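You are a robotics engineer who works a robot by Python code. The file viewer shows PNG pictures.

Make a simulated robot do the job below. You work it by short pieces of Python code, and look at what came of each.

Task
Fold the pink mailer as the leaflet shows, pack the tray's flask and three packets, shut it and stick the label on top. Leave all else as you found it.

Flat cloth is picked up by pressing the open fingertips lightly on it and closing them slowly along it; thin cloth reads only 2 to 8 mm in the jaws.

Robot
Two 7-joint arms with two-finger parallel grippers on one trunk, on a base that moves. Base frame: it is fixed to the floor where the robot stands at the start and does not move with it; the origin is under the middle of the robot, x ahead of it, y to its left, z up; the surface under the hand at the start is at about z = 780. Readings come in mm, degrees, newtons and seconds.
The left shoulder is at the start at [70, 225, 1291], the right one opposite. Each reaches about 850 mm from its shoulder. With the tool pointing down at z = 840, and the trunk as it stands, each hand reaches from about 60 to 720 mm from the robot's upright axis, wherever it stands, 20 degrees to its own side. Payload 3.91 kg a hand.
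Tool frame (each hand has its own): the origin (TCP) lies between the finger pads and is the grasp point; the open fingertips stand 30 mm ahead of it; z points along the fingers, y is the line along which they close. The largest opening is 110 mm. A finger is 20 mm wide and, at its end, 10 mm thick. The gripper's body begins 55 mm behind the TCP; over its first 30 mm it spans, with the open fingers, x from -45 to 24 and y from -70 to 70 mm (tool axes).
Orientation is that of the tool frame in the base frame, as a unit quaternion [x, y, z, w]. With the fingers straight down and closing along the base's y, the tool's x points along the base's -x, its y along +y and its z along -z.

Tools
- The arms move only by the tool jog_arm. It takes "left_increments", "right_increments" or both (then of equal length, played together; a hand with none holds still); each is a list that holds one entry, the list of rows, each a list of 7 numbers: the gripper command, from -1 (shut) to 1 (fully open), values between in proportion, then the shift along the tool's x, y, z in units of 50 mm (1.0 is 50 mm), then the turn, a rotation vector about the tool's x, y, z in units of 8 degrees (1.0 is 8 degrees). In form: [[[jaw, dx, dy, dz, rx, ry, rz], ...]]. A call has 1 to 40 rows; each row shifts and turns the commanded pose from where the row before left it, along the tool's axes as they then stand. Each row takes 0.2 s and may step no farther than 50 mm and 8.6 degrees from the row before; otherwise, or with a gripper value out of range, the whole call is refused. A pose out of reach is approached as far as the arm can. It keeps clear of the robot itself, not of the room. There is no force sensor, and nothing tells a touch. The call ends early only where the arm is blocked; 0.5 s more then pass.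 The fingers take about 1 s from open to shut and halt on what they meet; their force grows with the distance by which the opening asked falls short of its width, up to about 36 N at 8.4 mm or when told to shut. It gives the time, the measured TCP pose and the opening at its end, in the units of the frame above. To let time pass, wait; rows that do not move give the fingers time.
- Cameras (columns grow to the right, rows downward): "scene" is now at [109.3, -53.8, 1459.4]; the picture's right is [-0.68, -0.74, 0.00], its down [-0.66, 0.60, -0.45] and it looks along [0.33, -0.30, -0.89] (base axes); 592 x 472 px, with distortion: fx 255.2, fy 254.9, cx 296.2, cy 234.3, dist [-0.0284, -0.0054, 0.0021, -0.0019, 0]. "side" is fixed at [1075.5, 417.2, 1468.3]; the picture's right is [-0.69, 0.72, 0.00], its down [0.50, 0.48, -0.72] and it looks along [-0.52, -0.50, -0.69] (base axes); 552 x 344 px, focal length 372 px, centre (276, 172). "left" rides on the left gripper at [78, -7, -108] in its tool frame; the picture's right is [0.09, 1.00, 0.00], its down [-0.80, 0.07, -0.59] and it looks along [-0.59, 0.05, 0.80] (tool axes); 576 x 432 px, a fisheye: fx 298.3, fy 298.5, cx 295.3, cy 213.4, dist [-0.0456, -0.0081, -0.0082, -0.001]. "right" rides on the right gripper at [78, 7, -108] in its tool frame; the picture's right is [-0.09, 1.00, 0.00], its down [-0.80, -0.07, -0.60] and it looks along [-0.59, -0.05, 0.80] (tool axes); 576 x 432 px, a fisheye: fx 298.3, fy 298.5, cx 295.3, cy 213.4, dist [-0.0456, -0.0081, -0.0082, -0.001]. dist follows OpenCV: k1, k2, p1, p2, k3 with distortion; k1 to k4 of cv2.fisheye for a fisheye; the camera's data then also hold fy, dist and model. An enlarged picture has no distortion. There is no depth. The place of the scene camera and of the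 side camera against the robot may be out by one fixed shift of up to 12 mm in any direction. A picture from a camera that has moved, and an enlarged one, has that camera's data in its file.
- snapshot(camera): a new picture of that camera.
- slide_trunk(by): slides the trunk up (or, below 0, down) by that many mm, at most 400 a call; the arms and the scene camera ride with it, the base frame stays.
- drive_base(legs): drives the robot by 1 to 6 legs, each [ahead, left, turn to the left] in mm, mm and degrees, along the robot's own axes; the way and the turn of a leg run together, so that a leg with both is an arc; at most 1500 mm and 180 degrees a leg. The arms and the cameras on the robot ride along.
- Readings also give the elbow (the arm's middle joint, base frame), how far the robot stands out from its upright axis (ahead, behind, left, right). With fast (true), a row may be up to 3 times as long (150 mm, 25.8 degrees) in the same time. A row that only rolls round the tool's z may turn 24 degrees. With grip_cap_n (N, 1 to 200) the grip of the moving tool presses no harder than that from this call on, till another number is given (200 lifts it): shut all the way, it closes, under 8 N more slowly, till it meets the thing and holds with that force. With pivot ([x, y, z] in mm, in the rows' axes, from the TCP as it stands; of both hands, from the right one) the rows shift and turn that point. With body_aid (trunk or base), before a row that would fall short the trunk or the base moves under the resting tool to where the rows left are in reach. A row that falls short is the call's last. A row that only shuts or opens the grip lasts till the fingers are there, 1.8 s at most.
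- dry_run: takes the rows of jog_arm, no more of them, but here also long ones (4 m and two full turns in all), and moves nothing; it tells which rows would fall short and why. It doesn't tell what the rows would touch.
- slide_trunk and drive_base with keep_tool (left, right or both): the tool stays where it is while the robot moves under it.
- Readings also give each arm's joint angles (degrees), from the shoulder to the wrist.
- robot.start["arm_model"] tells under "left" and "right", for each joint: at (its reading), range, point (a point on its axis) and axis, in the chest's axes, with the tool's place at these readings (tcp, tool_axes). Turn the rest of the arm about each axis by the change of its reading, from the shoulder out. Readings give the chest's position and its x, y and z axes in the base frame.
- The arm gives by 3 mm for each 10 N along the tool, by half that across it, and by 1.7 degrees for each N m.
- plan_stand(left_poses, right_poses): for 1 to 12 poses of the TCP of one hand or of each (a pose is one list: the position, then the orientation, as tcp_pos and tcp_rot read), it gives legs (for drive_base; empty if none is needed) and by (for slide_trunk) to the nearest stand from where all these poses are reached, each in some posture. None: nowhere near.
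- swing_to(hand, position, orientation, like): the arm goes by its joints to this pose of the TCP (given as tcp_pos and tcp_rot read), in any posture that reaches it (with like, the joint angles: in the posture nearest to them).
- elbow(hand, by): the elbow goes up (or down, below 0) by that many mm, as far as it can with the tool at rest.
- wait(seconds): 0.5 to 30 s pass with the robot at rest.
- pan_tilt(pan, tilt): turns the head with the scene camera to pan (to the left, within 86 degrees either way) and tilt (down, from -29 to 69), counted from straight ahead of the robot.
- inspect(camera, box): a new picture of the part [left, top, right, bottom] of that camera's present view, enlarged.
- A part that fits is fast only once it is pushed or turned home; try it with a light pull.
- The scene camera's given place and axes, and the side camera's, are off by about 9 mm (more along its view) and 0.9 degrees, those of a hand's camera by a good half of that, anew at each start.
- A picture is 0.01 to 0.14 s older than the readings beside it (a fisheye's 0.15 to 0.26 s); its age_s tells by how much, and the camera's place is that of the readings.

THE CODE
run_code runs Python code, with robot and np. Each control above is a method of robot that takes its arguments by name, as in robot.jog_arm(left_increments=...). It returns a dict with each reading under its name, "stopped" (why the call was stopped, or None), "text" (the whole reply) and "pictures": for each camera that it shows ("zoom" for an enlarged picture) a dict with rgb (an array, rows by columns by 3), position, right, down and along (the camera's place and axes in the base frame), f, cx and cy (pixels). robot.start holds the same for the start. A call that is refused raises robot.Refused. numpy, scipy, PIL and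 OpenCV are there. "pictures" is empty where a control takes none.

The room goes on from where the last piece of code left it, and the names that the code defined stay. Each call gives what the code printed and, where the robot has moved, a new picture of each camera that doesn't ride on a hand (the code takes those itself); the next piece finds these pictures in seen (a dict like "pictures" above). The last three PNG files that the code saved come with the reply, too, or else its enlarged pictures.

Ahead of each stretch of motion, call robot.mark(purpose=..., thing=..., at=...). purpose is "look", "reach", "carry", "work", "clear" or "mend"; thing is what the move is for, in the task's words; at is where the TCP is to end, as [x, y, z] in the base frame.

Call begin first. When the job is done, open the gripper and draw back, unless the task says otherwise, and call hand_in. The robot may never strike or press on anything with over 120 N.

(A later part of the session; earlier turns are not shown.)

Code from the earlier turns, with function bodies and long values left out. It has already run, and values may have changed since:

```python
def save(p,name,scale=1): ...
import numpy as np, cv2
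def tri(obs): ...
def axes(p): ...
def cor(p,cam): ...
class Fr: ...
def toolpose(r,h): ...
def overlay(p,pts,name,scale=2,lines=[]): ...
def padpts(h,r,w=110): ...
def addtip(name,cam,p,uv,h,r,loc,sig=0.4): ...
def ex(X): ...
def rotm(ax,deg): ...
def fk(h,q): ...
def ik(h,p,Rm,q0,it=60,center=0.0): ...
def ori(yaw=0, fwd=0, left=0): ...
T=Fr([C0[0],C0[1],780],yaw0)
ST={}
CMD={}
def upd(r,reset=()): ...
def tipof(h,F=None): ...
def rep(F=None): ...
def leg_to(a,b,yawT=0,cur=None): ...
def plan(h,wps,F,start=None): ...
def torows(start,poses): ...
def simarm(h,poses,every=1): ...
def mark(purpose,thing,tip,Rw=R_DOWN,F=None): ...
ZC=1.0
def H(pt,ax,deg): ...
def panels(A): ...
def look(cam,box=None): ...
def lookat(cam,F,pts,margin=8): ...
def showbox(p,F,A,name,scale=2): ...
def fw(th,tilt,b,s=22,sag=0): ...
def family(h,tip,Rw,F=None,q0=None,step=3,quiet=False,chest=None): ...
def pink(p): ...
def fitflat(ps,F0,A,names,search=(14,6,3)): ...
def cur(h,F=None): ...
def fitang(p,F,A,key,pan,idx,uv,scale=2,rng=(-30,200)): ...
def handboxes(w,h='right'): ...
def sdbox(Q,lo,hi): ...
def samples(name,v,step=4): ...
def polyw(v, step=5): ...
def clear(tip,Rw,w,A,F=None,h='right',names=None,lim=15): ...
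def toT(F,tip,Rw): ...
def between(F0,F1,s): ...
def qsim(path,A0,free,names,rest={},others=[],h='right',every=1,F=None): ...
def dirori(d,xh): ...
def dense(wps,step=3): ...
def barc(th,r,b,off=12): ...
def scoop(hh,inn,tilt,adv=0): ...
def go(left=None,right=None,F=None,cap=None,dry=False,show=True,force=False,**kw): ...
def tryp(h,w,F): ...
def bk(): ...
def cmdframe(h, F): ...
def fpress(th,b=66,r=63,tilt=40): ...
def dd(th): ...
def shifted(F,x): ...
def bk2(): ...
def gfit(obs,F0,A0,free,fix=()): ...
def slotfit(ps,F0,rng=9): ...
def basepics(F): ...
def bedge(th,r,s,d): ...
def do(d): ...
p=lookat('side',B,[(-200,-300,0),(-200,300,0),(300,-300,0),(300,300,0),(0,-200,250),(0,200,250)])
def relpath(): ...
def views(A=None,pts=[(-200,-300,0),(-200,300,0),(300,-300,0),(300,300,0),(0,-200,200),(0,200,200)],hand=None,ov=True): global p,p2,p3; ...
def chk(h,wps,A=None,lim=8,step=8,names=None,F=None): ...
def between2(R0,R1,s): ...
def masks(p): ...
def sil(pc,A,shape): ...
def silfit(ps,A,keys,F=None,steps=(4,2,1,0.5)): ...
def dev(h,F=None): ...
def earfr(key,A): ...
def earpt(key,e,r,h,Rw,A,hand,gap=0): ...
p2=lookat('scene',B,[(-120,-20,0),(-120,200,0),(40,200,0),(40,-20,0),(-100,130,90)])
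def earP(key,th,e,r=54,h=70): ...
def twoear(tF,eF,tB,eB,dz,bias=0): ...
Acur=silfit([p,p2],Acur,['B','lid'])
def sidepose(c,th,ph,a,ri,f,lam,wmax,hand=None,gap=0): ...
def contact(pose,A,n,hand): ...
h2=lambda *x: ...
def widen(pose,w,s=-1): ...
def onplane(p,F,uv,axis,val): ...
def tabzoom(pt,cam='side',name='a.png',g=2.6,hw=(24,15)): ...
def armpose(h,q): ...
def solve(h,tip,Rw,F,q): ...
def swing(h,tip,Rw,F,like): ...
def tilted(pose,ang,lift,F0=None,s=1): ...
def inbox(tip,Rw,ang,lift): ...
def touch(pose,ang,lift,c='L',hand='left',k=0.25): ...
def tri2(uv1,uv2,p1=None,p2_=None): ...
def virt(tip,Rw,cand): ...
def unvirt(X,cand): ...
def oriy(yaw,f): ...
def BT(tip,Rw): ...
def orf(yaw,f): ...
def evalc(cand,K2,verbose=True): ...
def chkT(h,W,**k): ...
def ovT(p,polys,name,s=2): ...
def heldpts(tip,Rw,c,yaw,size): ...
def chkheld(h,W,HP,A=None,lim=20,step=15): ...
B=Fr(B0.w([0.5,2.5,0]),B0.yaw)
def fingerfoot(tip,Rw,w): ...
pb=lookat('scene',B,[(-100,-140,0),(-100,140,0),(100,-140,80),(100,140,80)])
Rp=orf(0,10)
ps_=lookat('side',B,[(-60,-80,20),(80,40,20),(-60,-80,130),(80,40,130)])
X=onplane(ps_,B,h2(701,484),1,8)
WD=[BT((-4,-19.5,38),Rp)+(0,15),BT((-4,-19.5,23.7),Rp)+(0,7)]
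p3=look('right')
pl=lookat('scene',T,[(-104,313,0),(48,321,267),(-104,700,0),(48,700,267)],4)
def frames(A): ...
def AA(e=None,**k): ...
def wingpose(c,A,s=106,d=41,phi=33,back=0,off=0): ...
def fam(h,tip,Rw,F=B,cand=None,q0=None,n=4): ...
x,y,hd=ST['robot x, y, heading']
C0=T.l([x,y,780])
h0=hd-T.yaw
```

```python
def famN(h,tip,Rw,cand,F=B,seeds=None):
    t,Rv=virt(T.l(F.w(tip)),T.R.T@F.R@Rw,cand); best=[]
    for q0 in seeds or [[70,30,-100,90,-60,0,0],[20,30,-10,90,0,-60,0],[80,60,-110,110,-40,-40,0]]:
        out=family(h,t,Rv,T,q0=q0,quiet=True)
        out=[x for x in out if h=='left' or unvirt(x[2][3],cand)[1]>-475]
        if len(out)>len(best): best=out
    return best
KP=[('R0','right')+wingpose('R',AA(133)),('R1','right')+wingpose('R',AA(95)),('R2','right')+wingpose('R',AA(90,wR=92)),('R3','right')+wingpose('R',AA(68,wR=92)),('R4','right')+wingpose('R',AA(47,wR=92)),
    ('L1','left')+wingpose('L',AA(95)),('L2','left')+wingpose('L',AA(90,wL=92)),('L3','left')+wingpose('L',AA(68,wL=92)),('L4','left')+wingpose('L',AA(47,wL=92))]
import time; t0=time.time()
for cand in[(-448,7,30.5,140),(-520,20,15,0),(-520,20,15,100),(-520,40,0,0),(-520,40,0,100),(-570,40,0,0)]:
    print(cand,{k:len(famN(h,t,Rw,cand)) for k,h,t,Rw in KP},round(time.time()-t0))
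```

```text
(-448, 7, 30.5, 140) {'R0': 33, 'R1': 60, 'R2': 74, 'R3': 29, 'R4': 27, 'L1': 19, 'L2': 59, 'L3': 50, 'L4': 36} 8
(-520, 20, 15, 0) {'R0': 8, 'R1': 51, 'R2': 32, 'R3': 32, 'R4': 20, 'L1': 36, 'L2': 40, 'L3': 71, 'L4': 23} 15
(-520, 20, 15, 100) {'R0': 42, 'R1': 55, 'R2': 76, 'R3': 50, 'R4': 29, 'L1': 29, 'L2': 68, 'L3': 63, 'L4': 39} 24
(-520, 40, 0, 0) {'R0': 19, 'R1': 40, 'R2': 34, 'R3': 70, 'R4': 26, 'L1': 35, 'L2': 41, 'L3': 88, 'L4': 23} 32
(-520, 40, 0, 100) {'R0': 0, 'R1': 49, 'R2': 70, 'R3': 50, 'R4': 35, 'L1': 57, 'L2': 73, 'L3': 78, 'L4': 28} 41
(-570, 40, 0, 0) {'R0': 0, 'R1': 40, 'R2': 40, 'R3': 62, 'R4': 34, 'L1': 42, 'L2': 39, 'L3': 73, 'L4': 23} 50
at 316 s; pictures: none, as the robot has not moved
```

```python
def showfam(k,h,t,Rw,cand,n=4):
    out=famN(h,t,Rw,cand); print(k,np.round(t),len(out))
    for x in out[::max(1,len(out)//n)]: print('       ',x[1].round(0),'elb',unvirt(x[2][3],cand).round(0))
cand=(-448,7,30.5,130)
for k,h,t,Rw in KP: showfam(k,h,t,Rw,cand,3)
def vpose(el,tip,camside):
    # tool in the a-z plane, wrist at elevation el toward the robot, camera to the side camside(+1 left,-1 right)
    return np.array(tip,float),dirori([-np.cos(np.radians(el)),0,np.sin(np.radians(el))],[0,camside,0])
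for h,cs in(('right',-1),('left',1),('left',-1)):
    for el,tip in[(105,(-15,0,165)),(58,(-55,0,110))]:
        showfam(h+str(cs),h,*vpose(el,tip,cs),cand,3)
```

```text
R0 [ 140. -151.  170.] 32
        [  90.   65. -145.   70.  -31.   53.  -91.] elb [ -21. -306.  629.]
        [  77.   67. -121.   66.  -50.   49. -105.] elb [ -29. -315.  604.]
        [  56.   66.  -88.   59.  -69.   39. -119.] elb [ -40. -318.  568.]
        [  41.   62.  -59.   52.  -83.   26. -129.] elb [ -51. -314.  534.]
R1 [  71. -151.  186.] 63
        [ 110.  114. -147.  114.  -34.   -1. -126.] elb [-220. -438.  590.]
        [  45.  100.  -99.  115.  -10.    3. -113.] elb [-146. -418.  666.]
        [ -18.  105.  -47.  115.    4.    3. -104.] elb [ -98. -384.  700.]
R2 [  41. -114.  184.] 75
        [  85.   78. -145.  130.  -10.  -63.  -43.] elb [ -64. -360.  621.]
        [ 13.  83. -73. 130.  -2. -64. -62.] elb [-109. -392.  592.]
        [ -43.   62.  -15.  130.   14.  -63. -100.] elb [-215. -417.  526.]
R3 [   5. -114.  161.] 27
        [ -28.   46.  -55.  115.   80.  -33. -146.] elb [-254. -371.  444.]
        [ -42.   34.  -35.  117.   66.  -25. -152.] elb [-332. -365.  445.]
        [ -52.   15.  -18.  119.   48.  -16. -161.] elb [-427. -320.  450.]
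R4 [ -20. -114.  128.] 27
        [ -34.   22.  -45.   88.   80.    3. -140.] elb [-350. -309.  402.]
        [ -43.   11.  -27.   92.   64.   15. -147.] elb [-414. -285.  416.]
        [ -49.   -4.  -10.   96.   42.   26. -159.] elb [-471. -235.  433.]
L1 [ 89. 156. 184.] 21
        [  83.  -13. -147.   42.   -7.   54. -108.] elb [-217.  316.  591.]
        [  79.  -13. -133.   37.  -31.   52. -130.] elb [-219.  313.  575.]
        [  75.  -15. -126.   28.  -46.   50. -144.] elb [-220.  297.  560.]
L2 [ 41. 114. 184.] 60
        [  99.  -22. -141.   89.  -32.  -24.   -7.] elb [-205.  271.  668.]
        [  63.    5. -101.   88.  -44.  -50.  -57.] elb [-279.  381.  501.]
        [  30.    9.  -72.   91.  -19.  -66. -114.] elb [-385.  344.  386.]
L3 [  5. 114. 161.] 53
        [  82.  -14. -147.   95.  -12.  -64.  -28.] elb [-217.  313.  584.]
        [  65.    5. -135.   94.   24.  -62.  -84.] elb [-281.  386.  501.]
        [  35.   17. -106.   92.   39.  -49. -132.] elb [-395.  383.  401.]
        [   1.   11.  -67.   93.   32.  -32. -170.] elb [-515.  281.  345.]
L4 [-20. 114. 128.] 35
        [  41.   -1. -146.   66.   75.  -47. -116.] elb [-338.  320.  404.]
        [  25.   10. -116.   70.   66.  -22. -134.] elb [-419.  329.  368.]
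        [   8.   13.  -88.   74.   51.   -4. -150.] elb [-493.  302.  349.]
        [  -9.    9.  -61.   78.   32.    9. -169.] elb [-551.  244.  346.]
right-1 [-15.   0. 165.] 29
        [ 100.   41. -145.  108.  -41.    8.   92.] elb [  22. -188.  667.]
        [  84.   51. -122.  106.  -57.    2.   84.] elb [  10. -236.  612.]
        [ 60.  55. -91. 104. -72.  -8.  77.] elb [ -15. -265.  550.]
        [ 43.  53. -68. 102. -83. -15.  73.] elb [ -40. -274.  505.]
right-1 [-55.   0. 110.] 115
        [ -46.  -23.  -13.  115.   39.  -28. -105.] elb [-495. -138.  439.]
        [ 12.  41. -93. 110.  78. -73. -44.] elb [-141. -279.  409.]
        [  42.   48. -108.  116.  -23.  -82.   61.] elb [ -49. -258.  480.]
        [  75.    6. -146.  111.  -71.  -54.  152.] elb [-19. -20. 550.]
left1 [-15.   0. 165.] 0
left1 [-55.   0. 110.] 68
        [  68.  -23. -131.   81.  -45.  -46.   71.] elb [-225.  252.  529.]
        [  39.    0. -105.   85.  -14.  -66.    3.] elb [-337.  318.  405.]
        [ 12.   1. -87.  83.  33. -61. -64.] elb [-442.  259.  349.]
        [ -24.  -20.  -51.   82.   43.  -34. -123.] elb [-531.   87.  386.]
left-1 [-15.   0. 165.] 0
left-1 [-55.   0. 110.] 41
        [  34.    2. -102.   85.   -5.  -67.  171.] elb [-355.  316.  392.]
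        [ 19.   3. -93.  84.  23. -65. 132.] elb [-417.  283.  358.]
        [ -1.  -4. -76.  82.  42. -54.  94.] elb [-482.  207.  345.]
        [-24. -20. -51.  82.  43. -34.  57.] elb [-531.   88.  385.]
at 316 s; pictures: none, as the robot has not moved
```

```python
mark('clear','red packet',*BT((-4,-20,153),Rp))
r=upd(robot.slide_trunk(by=130),('left','right'))
rep(B); print(ST['trunk travel left (down, up)'])
views(ov=True,pts=[(-100,-200,0),(-100,200,0),(250,-200,260),(250,200,260)])
pA,pB=p,p2
```

```text
left tip [-214.2  313.5  319.7] cmd [-214.2  313.5  319.7] rot err [-0.  0. -0.] w 22.4 q [ 93.  51. -99. 134. -84.  -3. 173.] elb [-439.  532.  648.]
right tip [ -4.6 -20.2 152.6] cmd [ -4.6 -20.2 152.6] rot err [ 0. -0. -0.] w 48.2 q [  77.   54. -120.  120.  -57.  -36.    1.] elb [   3. -259.  589.]
chest [-443.3   10.5  640.1] clock 318.6 stopped None
[-918.0, 22.0]
at 319 s; pictures: scene, side, a.png, b.png
```

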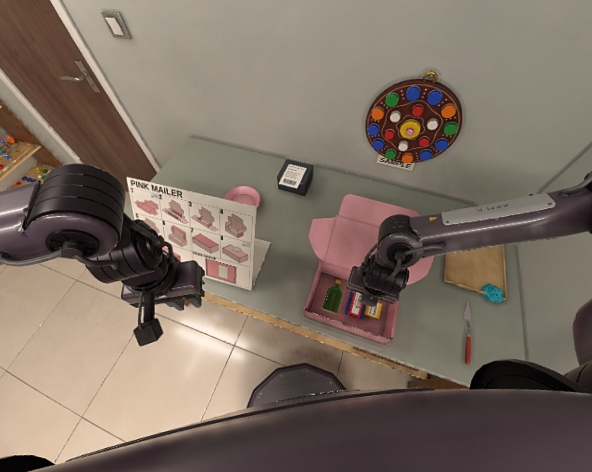

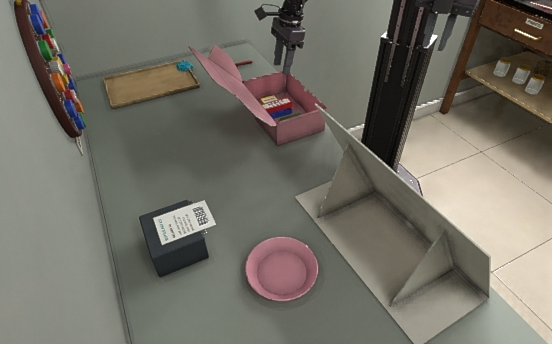

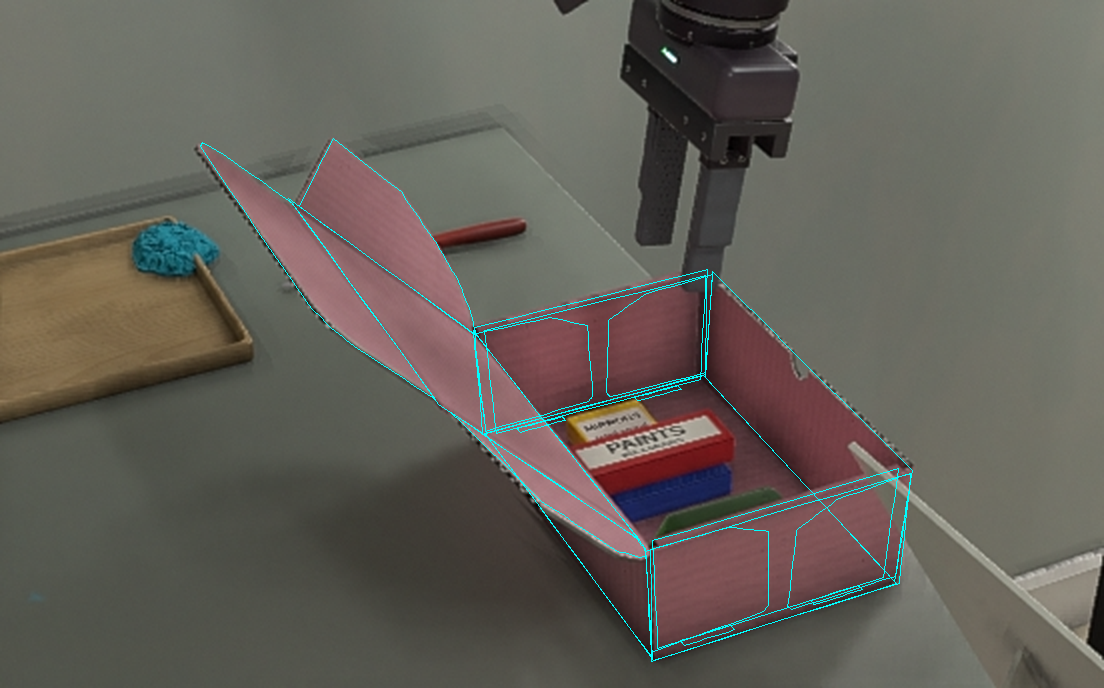

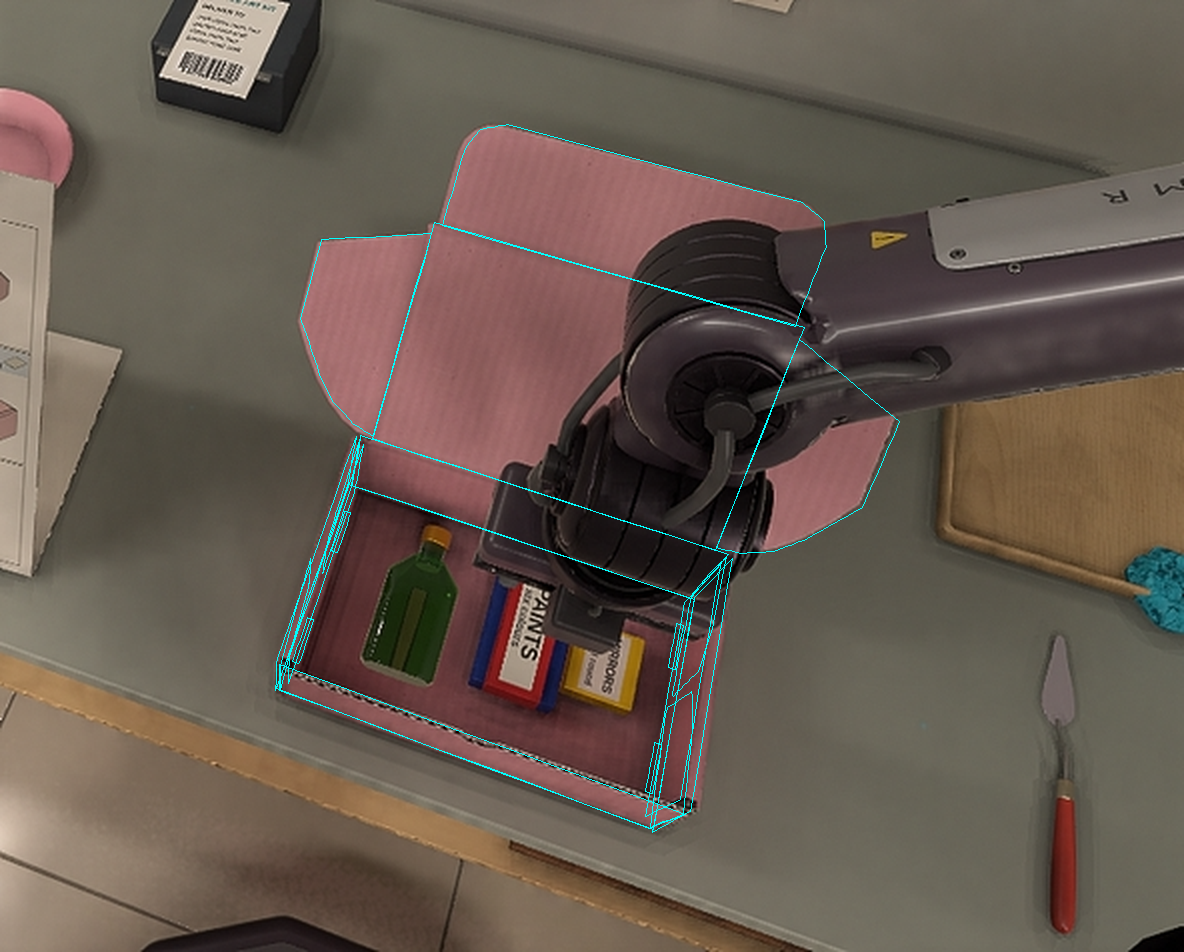

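```python
def dryseq(left=None,right=None,F=None,start=None):
    F=F or B; args={}
    n=max(len(w) for w in(left,right) if w)
    for h,W in(('left',left),('right',right)):
        if not W: continue
        W=list(W)+[W[-1]]*(n-len(W))
        P=[[F.w(np.array(w[0],float)-30*w[1][:,2]),F.R@w[1],w[2] if len(w)>2 else 20] for w in W]
        args[h+'_increments']=[torows(CMD[h],P)]
    return robot.dry_run(**args)['text']
def tuckpush(A,b=45,r=54,gap=0,tilt=25):
    # closed left fingers pointing down, jaws along a, tip on the tuck's outer face
    M=frames(A)['tuck']; c=(M@np.array([311+r,b,ZC-1.25-gap,1]))[:3]
    Rw=dirori([0,np.sin(np.radians(tilt)),np.cos(np.radians(tilt))],[0,-1,0])
    th=A.get('tuck',0)+90-(180-A['B']-A['lid'])
    return c+np.array([10*np.clip((100-th)/20,-0.6,1),0,10*np.sin(np.radians(tilt))]),Rw
A0=AA(133,wR=31)
SR=[((60,-200,235),between2(cur('right',B)[1],wingpose('R',A0)[1],0.6)),wingpose('R',A0,back=50),wingpose('R',A0)]+[wingpose('R',AA(e,wR=31)) for e in(118,103,88)]
print(dryseq(right=SR))
SL=[((-60,160,350),dirori([0,.2,1],[-1,-1,0])),((60,60,335),tuckpush(AA(88))[1]),((105,45,330),tuckpush(AA(88))[1]),tuckpush(AA(88),gap=8)]+[tuckpush(AA(88,tuck=t)) for t in(30,60,90,110)]+[((50,120,270),wingpose('L',AA(88))[1]),wingpose('L',AA(88),back=50),wingpose('L',AA(88))]
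print(dryseq(left=SL))
F2=[AA(88,wR=31+(92-31)*s,wL=92*s) for s in(.25,.5,.75,1)]+[AA(e,wR=92,wL=92) for e in(78,68,58,48)]
print(dryseq(right=SR+[wingpose('R',A) for A in F2]))
print(dryseq(left=SL+[wingpose('L',A) for A in F2]))
```

```text
every row is in reach
left hand would fall short: row 1, 2, 3, 4, 5, 6, 7, 8, 9, 10, 11 (row 1: joint 5, 7 at its end (1 is at the shoulder); short by 206.0 mm and 17.0 degrees; another posture of the arm reaches the last pose; with body_aid the robot looks for a place from which the rows are in reach)
every row is in reach
left hand would fall short: row 1, 2, 3, 4, 5, 6, 7, 8, 9, 10, 11, 12, 13, 14, 15, 16, 17, 18, 19 (row 1: joint 5, 7 at its end (1 is at the shoulder); short by 206.0 mm and 17.0 degrees; another posture of the arm reaches the last pose; with body_aid the robot looks for a place from which the rows are in reach)
at 319 s; pictures: scene, side
```

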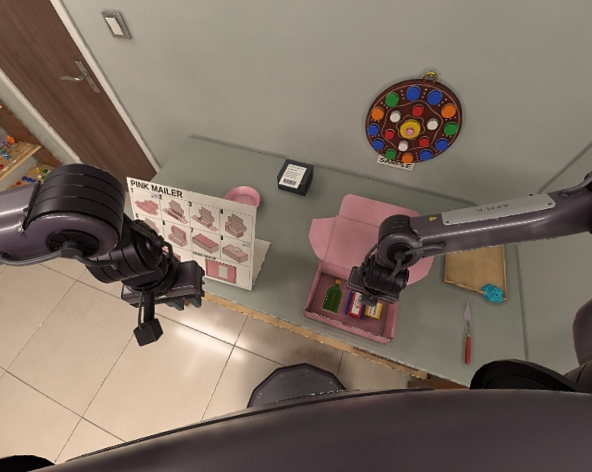

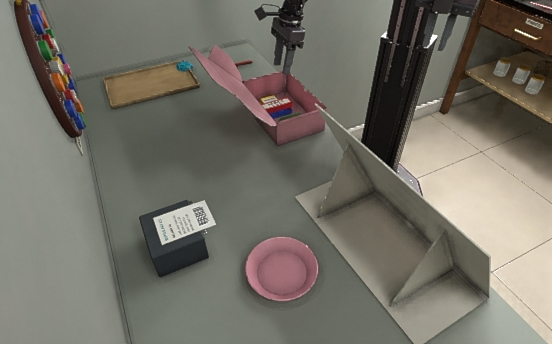

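```python
Acur=silfit([pA,pB],Acur,['lid','wR','wL','tuck'],steps=(1,0.5))
A0=dict(Acur); print(180-A0['B']-A0['lid'])
Rw0=wingpose('R',A0)[1]; Rc=cur('right',B)[1]
WR=[((40,-110,205),between2(Rc,Rw0,0.4),44,30),((105,-178,240),between2(Rc,Rw0,0.8),40,30),wingpose('R',A0,back=68)+(38,25),wingpose('R',A0,back=42)+(36,14)]
chk('right',WR+[wingpose('R',A0)+(34,)],lim=16,step=12)
_=go(right=WR+[wingpose('R',A0)+(34,14)],F=B,dry=True)
```

```text
{'lid': -40, 'wR': 30.5, 'wL': 8, 'tuck': 0} 4832
132.5
right [ 142. -155.  179.] 34 {'wR': '16 tip+'}
right [ 139. -150.  171.] 34 {'wR': '16 tip-'}
16 rows; every row is in reach
right max ik err 0.0 end q [  74.   69. -115.   68.  -54.   45. -106.] elb [ -35. -325.  600.]
at 319 s; pictures: scene, side
```

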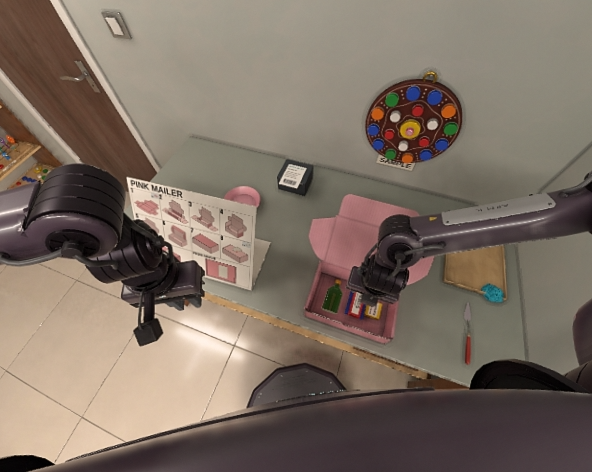

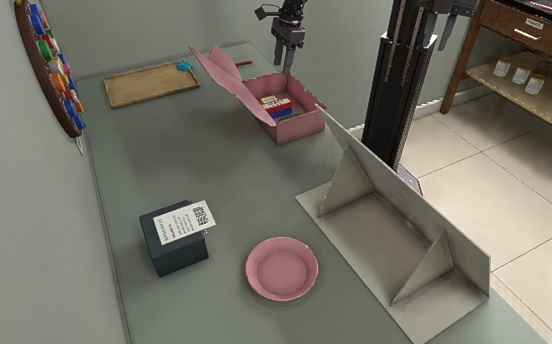

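```python
for t in(0,45,52,60,68,75): print(t,clear(*wingpose('R',AA(88,wR=92,tuck=t)),3,AA(88,wR=92,tuck=t),None,'right',['tuck','lid','oR','iR'],25))
for t in(0,40,80,112): print(t,clear(*wingpose('R',AA(88,wR=31,tuck=t)),3,AA(88,wR=31,tuck=t),None,'right',['tuck','lid'],25))
mark('reach','right wing of the mailer lid',*wingpose('R',A0),F=B)
r=go(right=WR,F=B)
views(ov=True,hand='right',pts=[(0,-260,60),(0,-50,60),(250,-260,300),(250,-50,300)])
```

```text
0 {}
45 {'tuck': '19 rail'}
52 {'tuck': '10 rail'}
60 {'tuck': '1 rail'}
68 {'tuck': '5 rail'}
75 {'tuck': '2 fin-'}
0 {}
40 {}
80 {}
112 {}
left tip [-213.2  313.2  319.9] cmd [-214.2  313.5  319.7] rot err [-0.  0. -0.] w 22.4 q [ 92.  51. -99. 134. -83.  -4. 172.] elb [-438.  529.  647.]
right tip [ 154.7 -171.6  205.1] cmd [ 153.9 -170.   204.4] rot err [ 0.1  0.2 -0. ] w 39.9 q [  79.   71. -116.   66.  -62.   47. -112.] elb [ -37. -331.  614.]
chest [-444.6    8.6  643.3] clock 322.2 stopped None
at 322 s; pictures: scene, side, a.png, b.png, c.png
```

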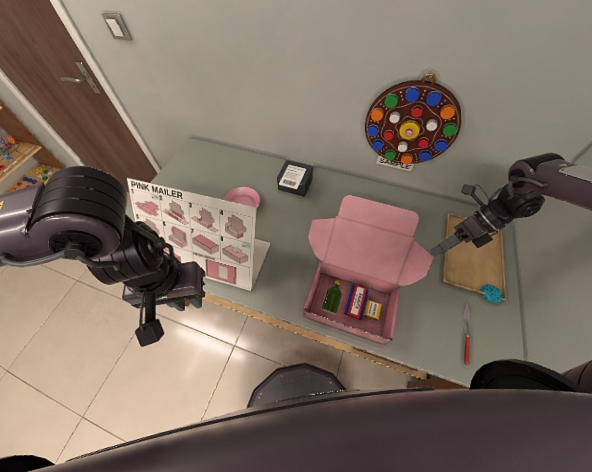

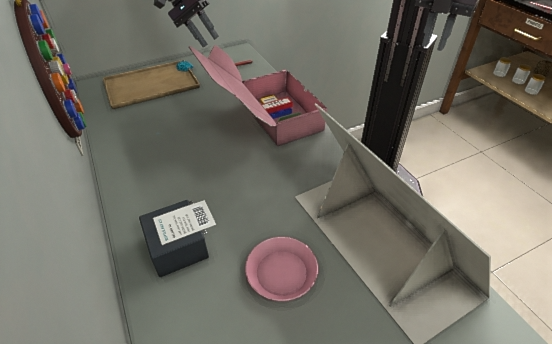

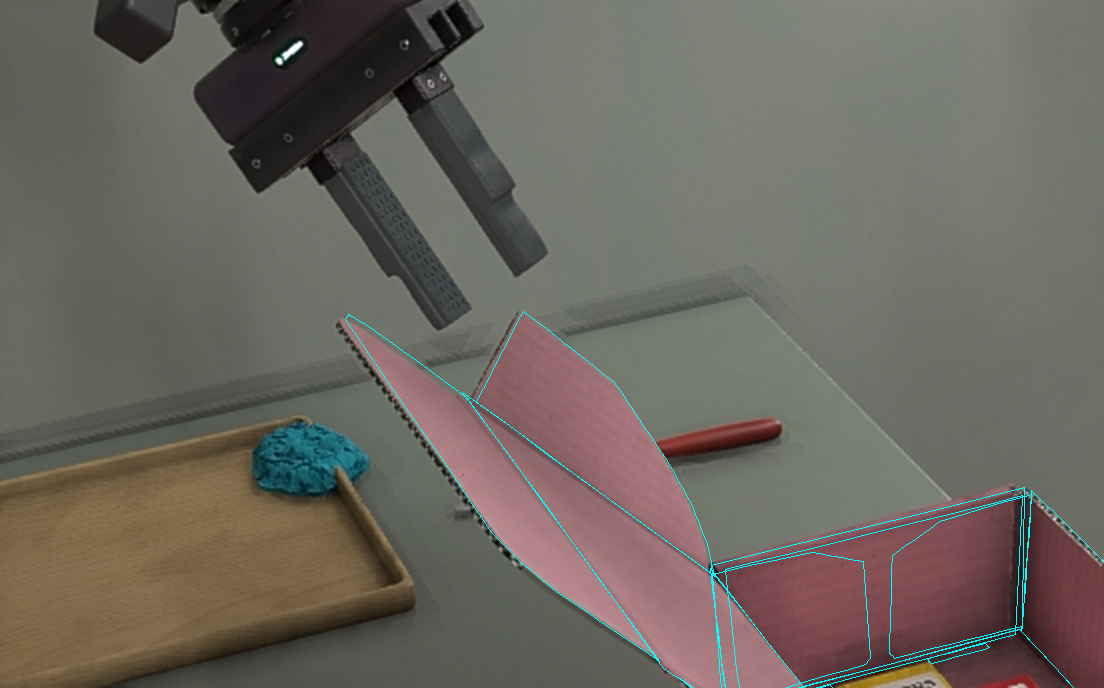

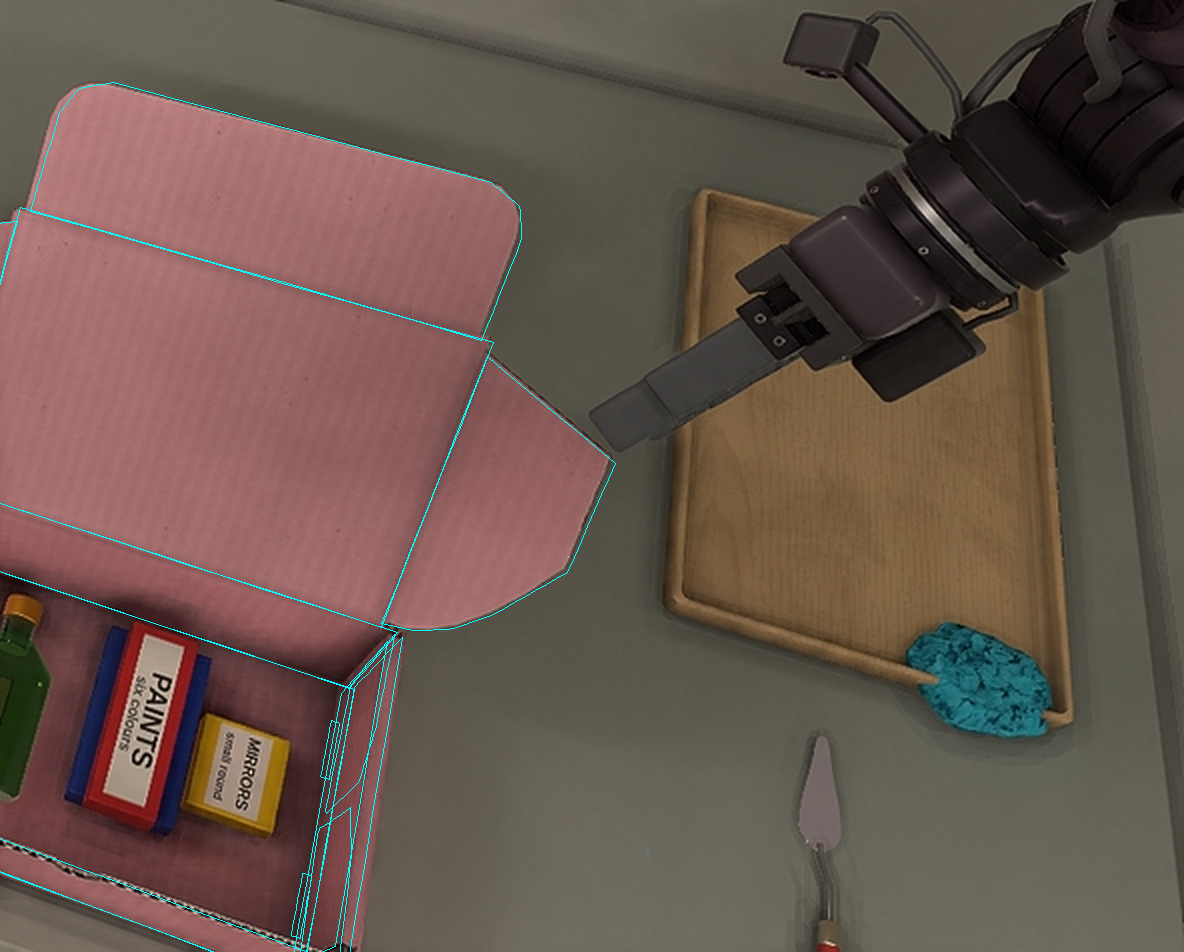

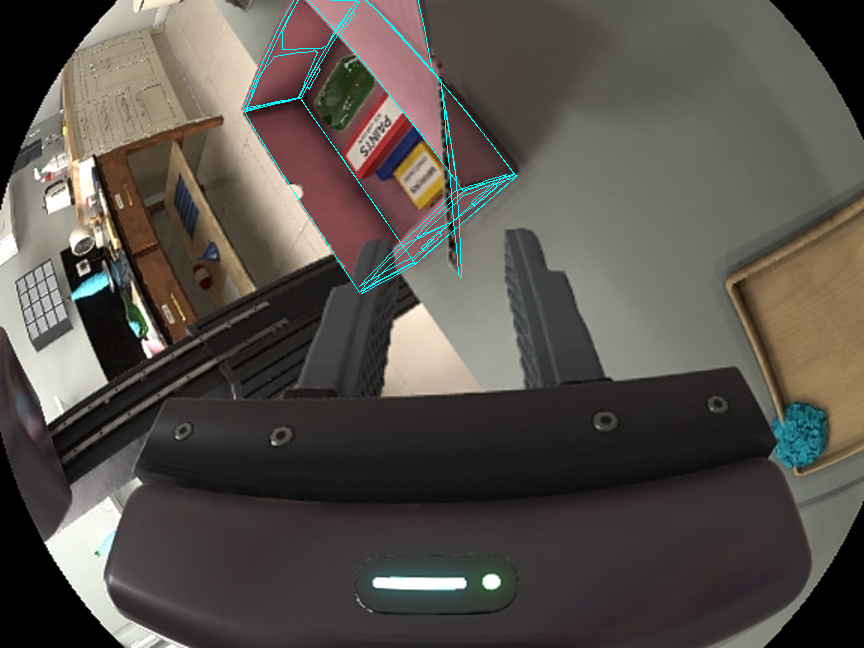

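```python
wingpose.__defaults__=(107,46,35,0,0)
A0=AA(132.5,wR=32)
F2=[AA(88,wR=32+(92-32)*s,wL=92*s) for s in(.25,.5,.75,1)]+[AA(e,wR=92,wL=92) for e in(78,68,58,48)]
print(dryseq(right=[wingpose('R',A0)]+[wingpose('R',AA(e,wR=32)) for e in(118,103,88)]+[wingpose('R',A) for A in F2]))
r=go(right=[wingpose('R',A0,back=20)+(24,12),wingpose('R',A0)+(16,10)],F=B,cap=14,show=False)
r=go(right=[wingpose('R',A0)+(0,-1)],F=B,cap=14)
views(ov=True,hand='right',pts=[(0,-260,60),(0,-50,60),(250,-260,300),(250,-50,300)])
```

```text
every row is in reach
left tip [-213.1  313.1  319.9] cmd [-214.2  313.5  319.7] rot err [-0.  0. -0.] w 22.4 q [ 92.  51. -99. 134. -83.  -4. 172.] elb [-434.  530.  650.]
right tip [ 137.2 -155.4  172.7] cmd [ 136.7 -154.   173.8] rot err [-0.1 -0.3 -0.1] w 2.7 q [  73.   73. -113.   72.  -52.   42. -104.] elb [ -46. -343.  608.]
chest [-444.5    8.5  643.3] clock 324.6 stopped None
at 325 s; pictures: scene, side, a.png, b.png, c.png
```

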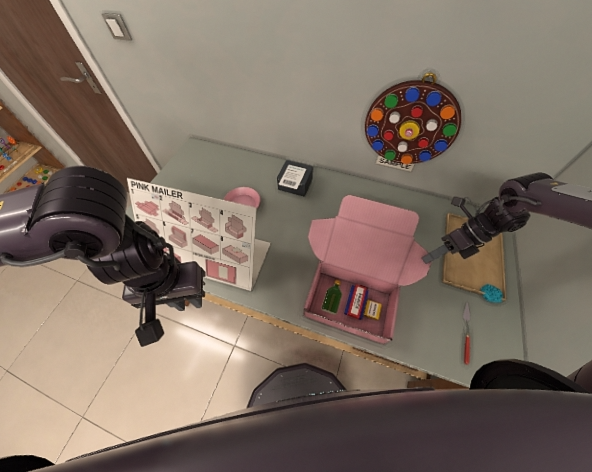

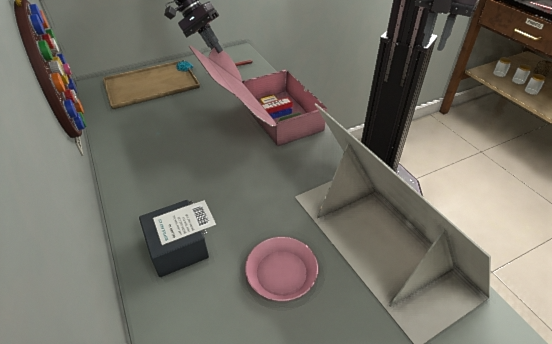

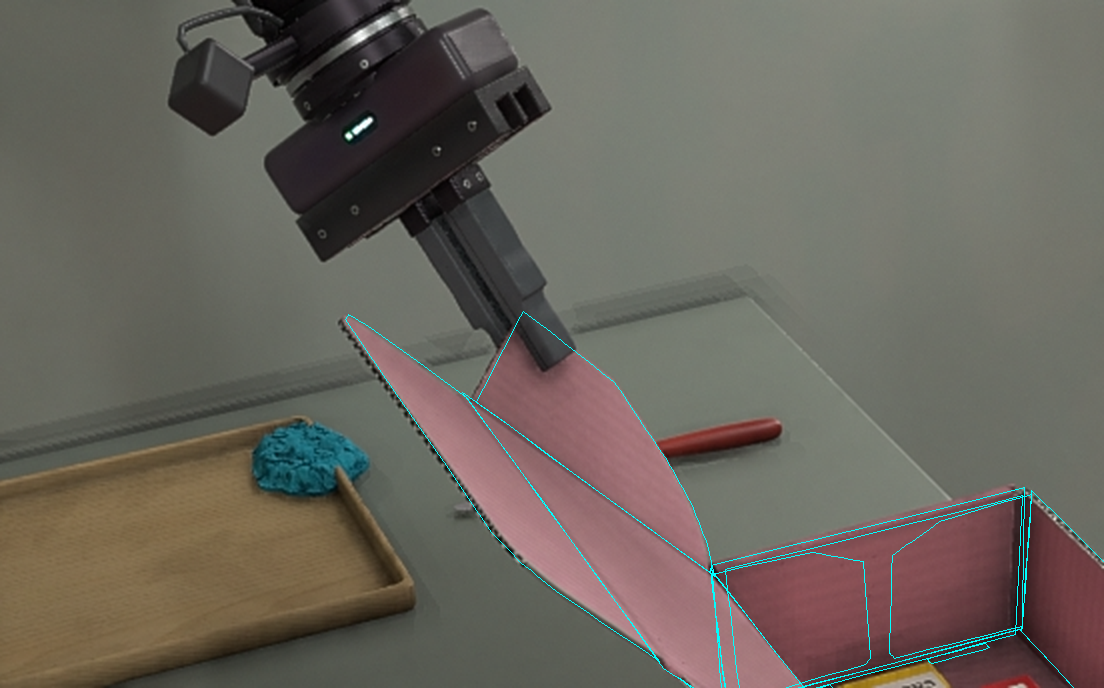

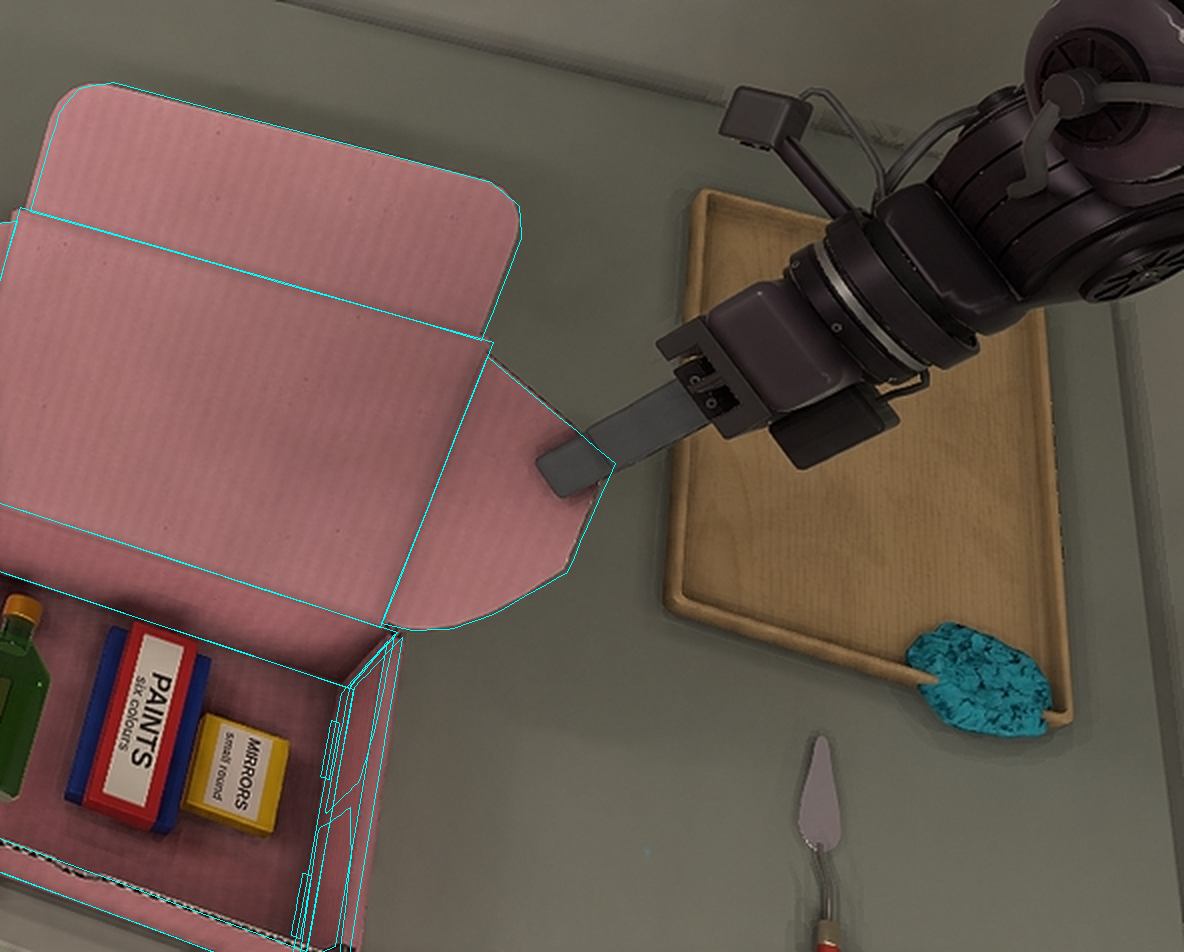

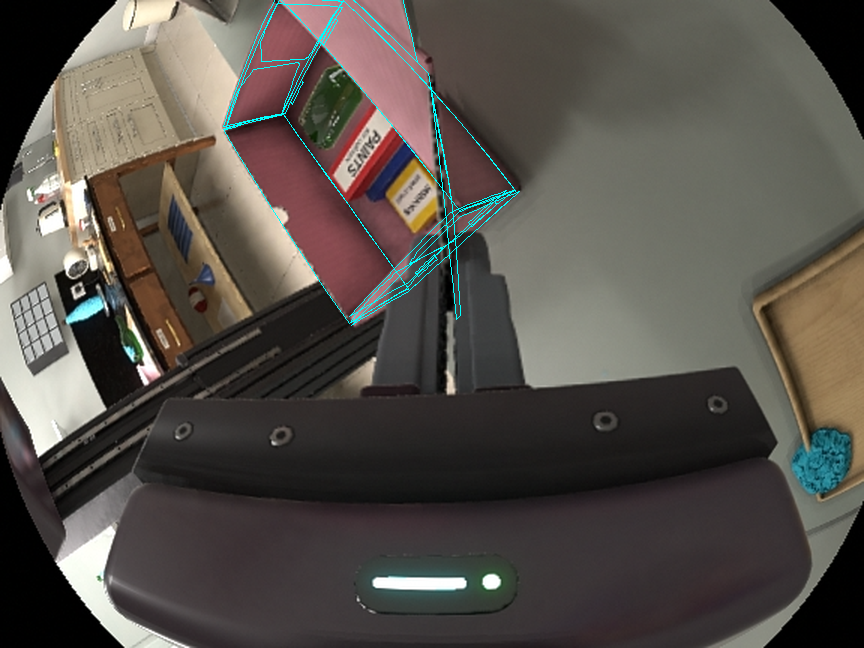

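```python
W=[wingpose('R',AA(e,wR=32))+(0,-1) for e in np.linspace(132.5,88,10)[1:]]
mark('work','mailer lid',*W[-1][:2],F=B)
r=go(right=W,F=B,cap=14)
Acur=AA(88,wR=32)
views(ov=True,pts=[(-100,-200,0),(-100,200,0),(120,-200,320),(120,200,320)])
```

```text
left tip [-212.8  313.5  319.1] cmd [-214.2  313.5  319.7] rot err [-0.  0. -0.] w 22.4 q [ 92.  51. -99. 133. -83.  -4. 172.] elb [-439.  532.  649.]
right tip [  55.4 -153.9  184.3] cmd [  54.3 -154.   184.5] rot err [ 0.2  0.4 -0.1] w 2.3 q [  66.  105. -126.  120.    1.   -3. -123.] elb [-180. -434.  656.]
chest [-446.     9.3  642.2] clock 327.0 stopped None
at 327 s; pictures: scene, side, a.png, b.png
```

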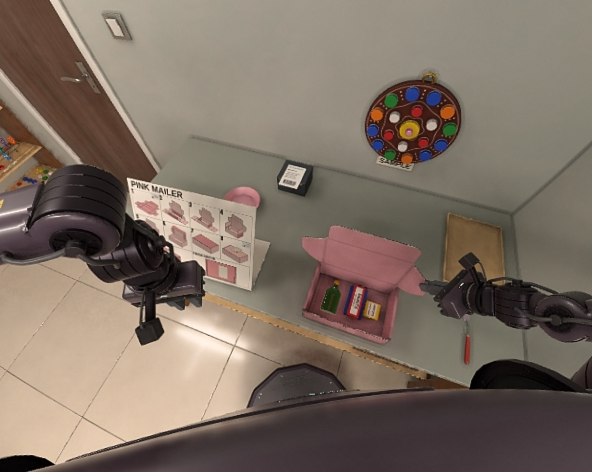

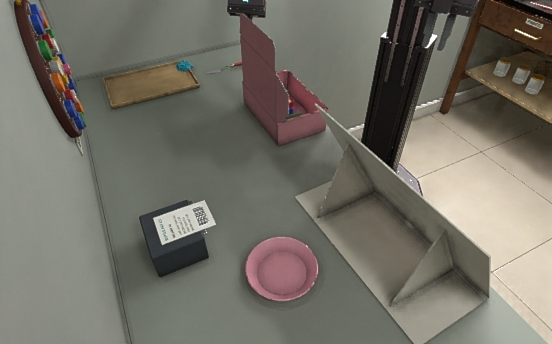

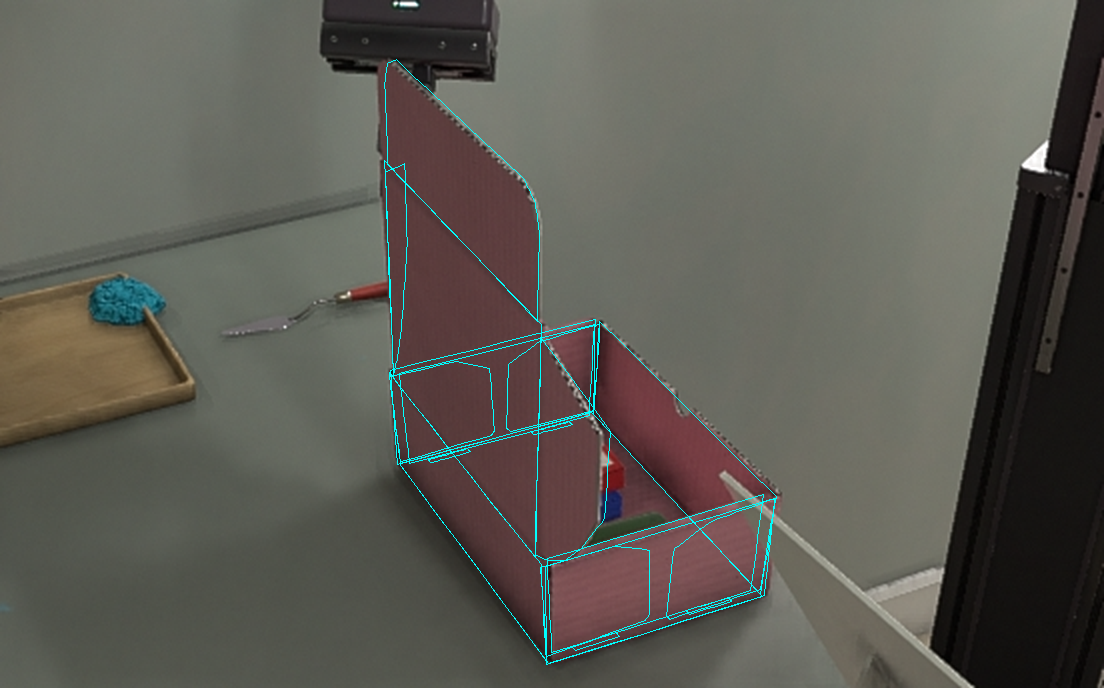

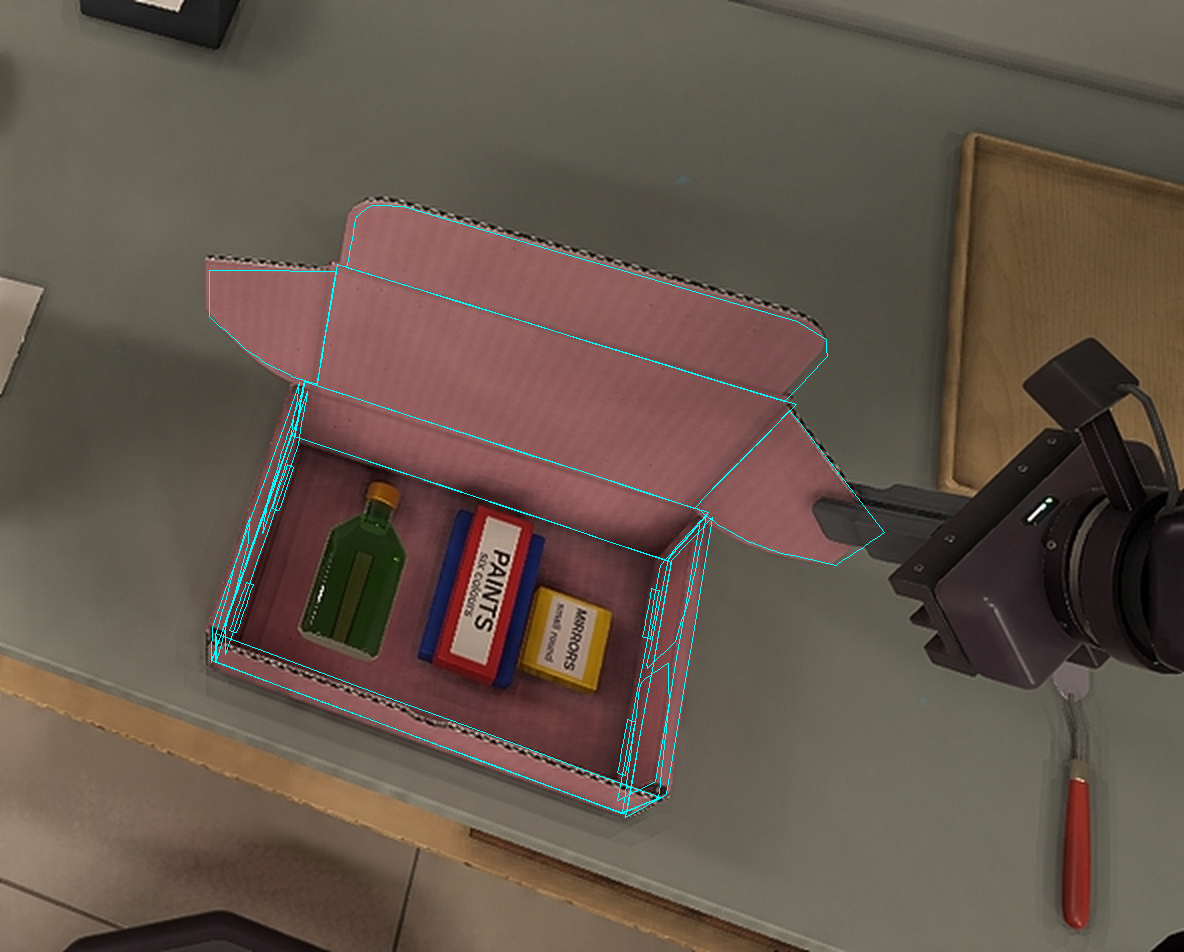

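```python
def boxfit(ps,A,keys,F=None,steps=(2,1,0.5),fr=('a','b','y')):
    F=F or B; X=dict(A); X.update(a=0,b=0,y=0); M=[(q,)+masks(q) for q in ps]
    def mk(X): return Fr(F.w([X['a'],X['b'],0]),F.yaw+X['y']*0.5)
    def cost(X):
        G=mk(X); c=0
        for q,pk,bg in M:
            m=sil(G.cam(q),X,pk.shape); c+=((1-m)*pk).sum()+(m*bg).sum()
        return c
    c0=cost(X); cs=c0
    for st in steps:
        for rep_ in range(12):
            imp=False; moves=[{k:s*st} for k in list(keys)+list(fr) for s in(1,-1)]
            if 'B' in keys and 'lid' in keys: moves+=[{'B':st,'lid':-st},{'B':-st,'lid':st}]
            if 'a' in fr and 'lid' in keys: moves+=[{'a':st,'lid':st/3},{'a':-st,'lid':-st/3}]
            for mv in moves:
                X2=dict(X)
                for k,d in mv.items(): X2[k]=X2.get(k,0)+d
                c=cost(X2)
                if c<c0-0.5: X,c0,imp=X2,c,True
            if not imp: break
    print({k:round(X.get(k,0),1) for k in list(keys)+['a','b','y']},'e',round(180-X['B']-X['lid'],1),round(cs),round(c0))
    G=mk(X)
    for k in'aby': X.pop(k)
    return G,X
G,X=boxfit([p,p2],Acur,['B','F','lid','wR','wL','tuck'])
Rs=tuckpush(AA(88))[1]
for tip in[(-70,120,345),(30,70,345),(105,45,330)]:
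    out=famN('left',np.array(tip,float),Rs,(C0[0],C0[1],h0,0),seeds=[[80,0,-130,70,-20,30,-110]])
    print(tip,len(out))
    for x in out[::max(1,len(out)//5)]: print('   ',x[1].round(0),x[2][3].round(0))
```

```text
{'B': 87.5, 'F': 88.5, 'lid': 3.5, 'wR': 35, 'wL': 1, 'tuck': -2, 'a': -3, 'b': 1, 'y': 2} e 89.0 3720 2403
(-70, 120, 345) 36
    [ 134.   -6. -147.  111.    6.   27.  -90.] [-289.  318.  837.]
    [ 126.    4. -136.  111.  -14.   27.  -99.] [-292.  376.  805.]
    [ 115.   13. -123.  110.  -32.   24. -109.] [-294.  420.  757.]
    [ 100.   18. -107.  107.  -52.   18. -118.] [-296.  451.  689.]
    [  87.   20.  -92.  105.  -68.   11. -124.] [-299.  458.  625.]
    [  73.   18.  -76.  102.  -82.    1. -129.] [-303.  446.  560.]
(30, 70, 345) 38
    [ 126.  -19. -147.   85.   10.   38.  -80.] [-246.  268.  792.]
    [ 120.  -12. -136.   85.  -10.   38.  -93.] [-243.  308.  773.]
    [ 112.   -6. -124.   84.  -29.   35. -106.] [-240.  340.  742.]
    [ 101.   -2. -110.   80.  -50.   28. -120.] [-236.  364.  692.]
    [  90.   -1.  -96.   77.  -66.   18. -130.] [-235.  371.  641.]
    [  79.   -2.  -81.   72.  -79.    5. -138.] [-236.  364.  589.]
(105, 45, 330) 28
    [ 108.  -23. -138.   59.  -13.   48.  -96.] [-214.  262.  714.]
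    [ 105.  -21. -130.   58.  -27.   47. -107.] [-212.  271.  701.]
    [ 100.  -20. -121.   53.  -43.   43. -120.] [-209.  277.  680.]
    [  95.  -20. -113.   49.  -55.   38. -131.] [-207.  276.  660.]
    [  91.  -21. -104.   43.  -65.   31. -141.] [-206.  271.  640.]
    [  86.  -22.  -93.   37.  -74.   21. -150.] [-206.  263.  623.]
at 327 s; pictures: none, as the robot has not moved
```

```python
B=G; Acur=X
tipw=np.array([20,70,350.])
q1,e,pts=solve('left',tipw,Rs,B,[112,-5,-124,86,-29,35,-106]); print(q1.round(0),e)
q0=np.array(ST['left_joint angles'],float)
for s in np.linspace(0,1,11):
    P_,R_,pts=armpose('left',q0+(q1-q0)*s); tip=B.l(P_+30*R_[:,2])
    print(round(s,1),tip.round(0),'elb',T.l(pts[3]).round(0),clear(tip,B.R.T@R_,10,Acur,B,'left',None,60))
```

```text
[ 113.   -3. -123.   90.  -30.   32. -105.] 0.000446128374936508
0.0 [-204.  316.  319.] elb [-439.  533.  647.] {}
0.1 [-178.  289.  318.] elb [-412.  525.  655.] {}
0.2 [-152.  262.  318.] elb [-387.  515.  665.] {}
0.3 [-127.  235.  320.] elb [-363.  502.  675.] {}
0.4 [-103.  209.  322.] elb [-340.  487.  686.] {}
0.5 [-80. 184. 325.] elb [-320.  470.  697.] {}
0.6 [-57. 160. 328.] elb [-301.  450.  709.] {}
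0.7 [-36. 137. 333.] elb [-285.  429.  720.] {}
0.8 [-15. 114. 338.] elb [-270.  405.  731.] {}
0.9 [  3.  92. 344.] elb [-258.  380.  741.] {}
1.0 [ 20.  70. 350.] elb [-249.  354.  750.] {}
at 327 s; pictures: none, as the robot has not moved
```

```python
tipw=np.array([60,55,345.])
q1,e,pts=solve('left',tipw,Rs,B,[110,-10,-126,76,-29,39,-106]); print(q1.round(0),e)
mark('reach','tuck flap of the mailer lid',*tuckpush(Acur,gap=8),F=B)
r=swing('left',tipw,Rs,B,q1); rep(B)
e0=180-Acur['B']-Acur['lid']
SL=[((98,45,330),Rs,0,-2),tuckpush(AA(e0),gap=7)+(0,15)]+[tuckpush(AA(e0,tuck=t))+(0,-1) for t in np.linspace(0,110,11)]
for w in SL: print(w[0].round(0) if hasattr(w[0],'round') else w[0],end=' ')
print()
for t in(0,22,44,66,88,110): print(t,clear(*tuckpush(AA(e0,tuck=t)),0,AA(e0,tuck=t),B,'left',None,20))
SL2=[((45,95,262),between2(Rs,wingpose('L',Acur)[1],0.4),20),((62,170,262),wingpose('L',Acur)[1],36),wingpose('L',Acur,back=45)+(36,),wingpose('L',Acur)+(16,)]
F2=[AA(e0,wR=32+(92-32)*s,wL=92*s) for s in(.25,.5,.75,1)]+[AA(e,wR=92,wL=92) for e in(78,68,58,48)]
print(dryseq(left=SL[::2]+SL2+[wingpose('L',A) for A in F2]))
```

```text
[ 110.  -10. -124.   78.  -29.   37. -106.] 0.001992019808865803
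[]
left tip [ 59.3  56.4 345.1] cmd [ 60.  55. 345.] rot err [-0.1  0.2 -0.2] w 22.4 q [ 110.   -9. -124.   78.  -30.   37. -106.] elb [-231.  325.  734.]
right tip [  55.6 -156.2  184.1] cmd [  54.6 -156.   184.5] rot err [ 0.2  0.4 -0.1] w 2.3 q [  65.  105. -126.  120.    1.   -3. -123.] elb [-180. -433.  657.]
chest [-443.8    6.9  643.1] clock 333.4 stopped None
(98, 45, 330) [ 99.  45. 291.] [ 90.  45. 291.] [ 80.  45. 290.] [ 70.  45. 287.] [ 61.  45. 283.] [ 52.  45. 276.] [ 46.  45. 268.] [ 40.  45. 259.] [ 37.  45. 250.] [ 31.  45. 239.] [ 26.  45. 229.] [ 23.  45. 219.] 
0 {'tuck': '0 tip+'}
22 {'tuck': '0 tip+'}
44 {'tuck': '1 tip+'}
66 {'tuck': '1 tip+'}
88 {'tuck': '-0 tip+'}
110 {'tuck': '-1 tip-'}
every row is in reach
at 333 s; pictures: scene, side
```

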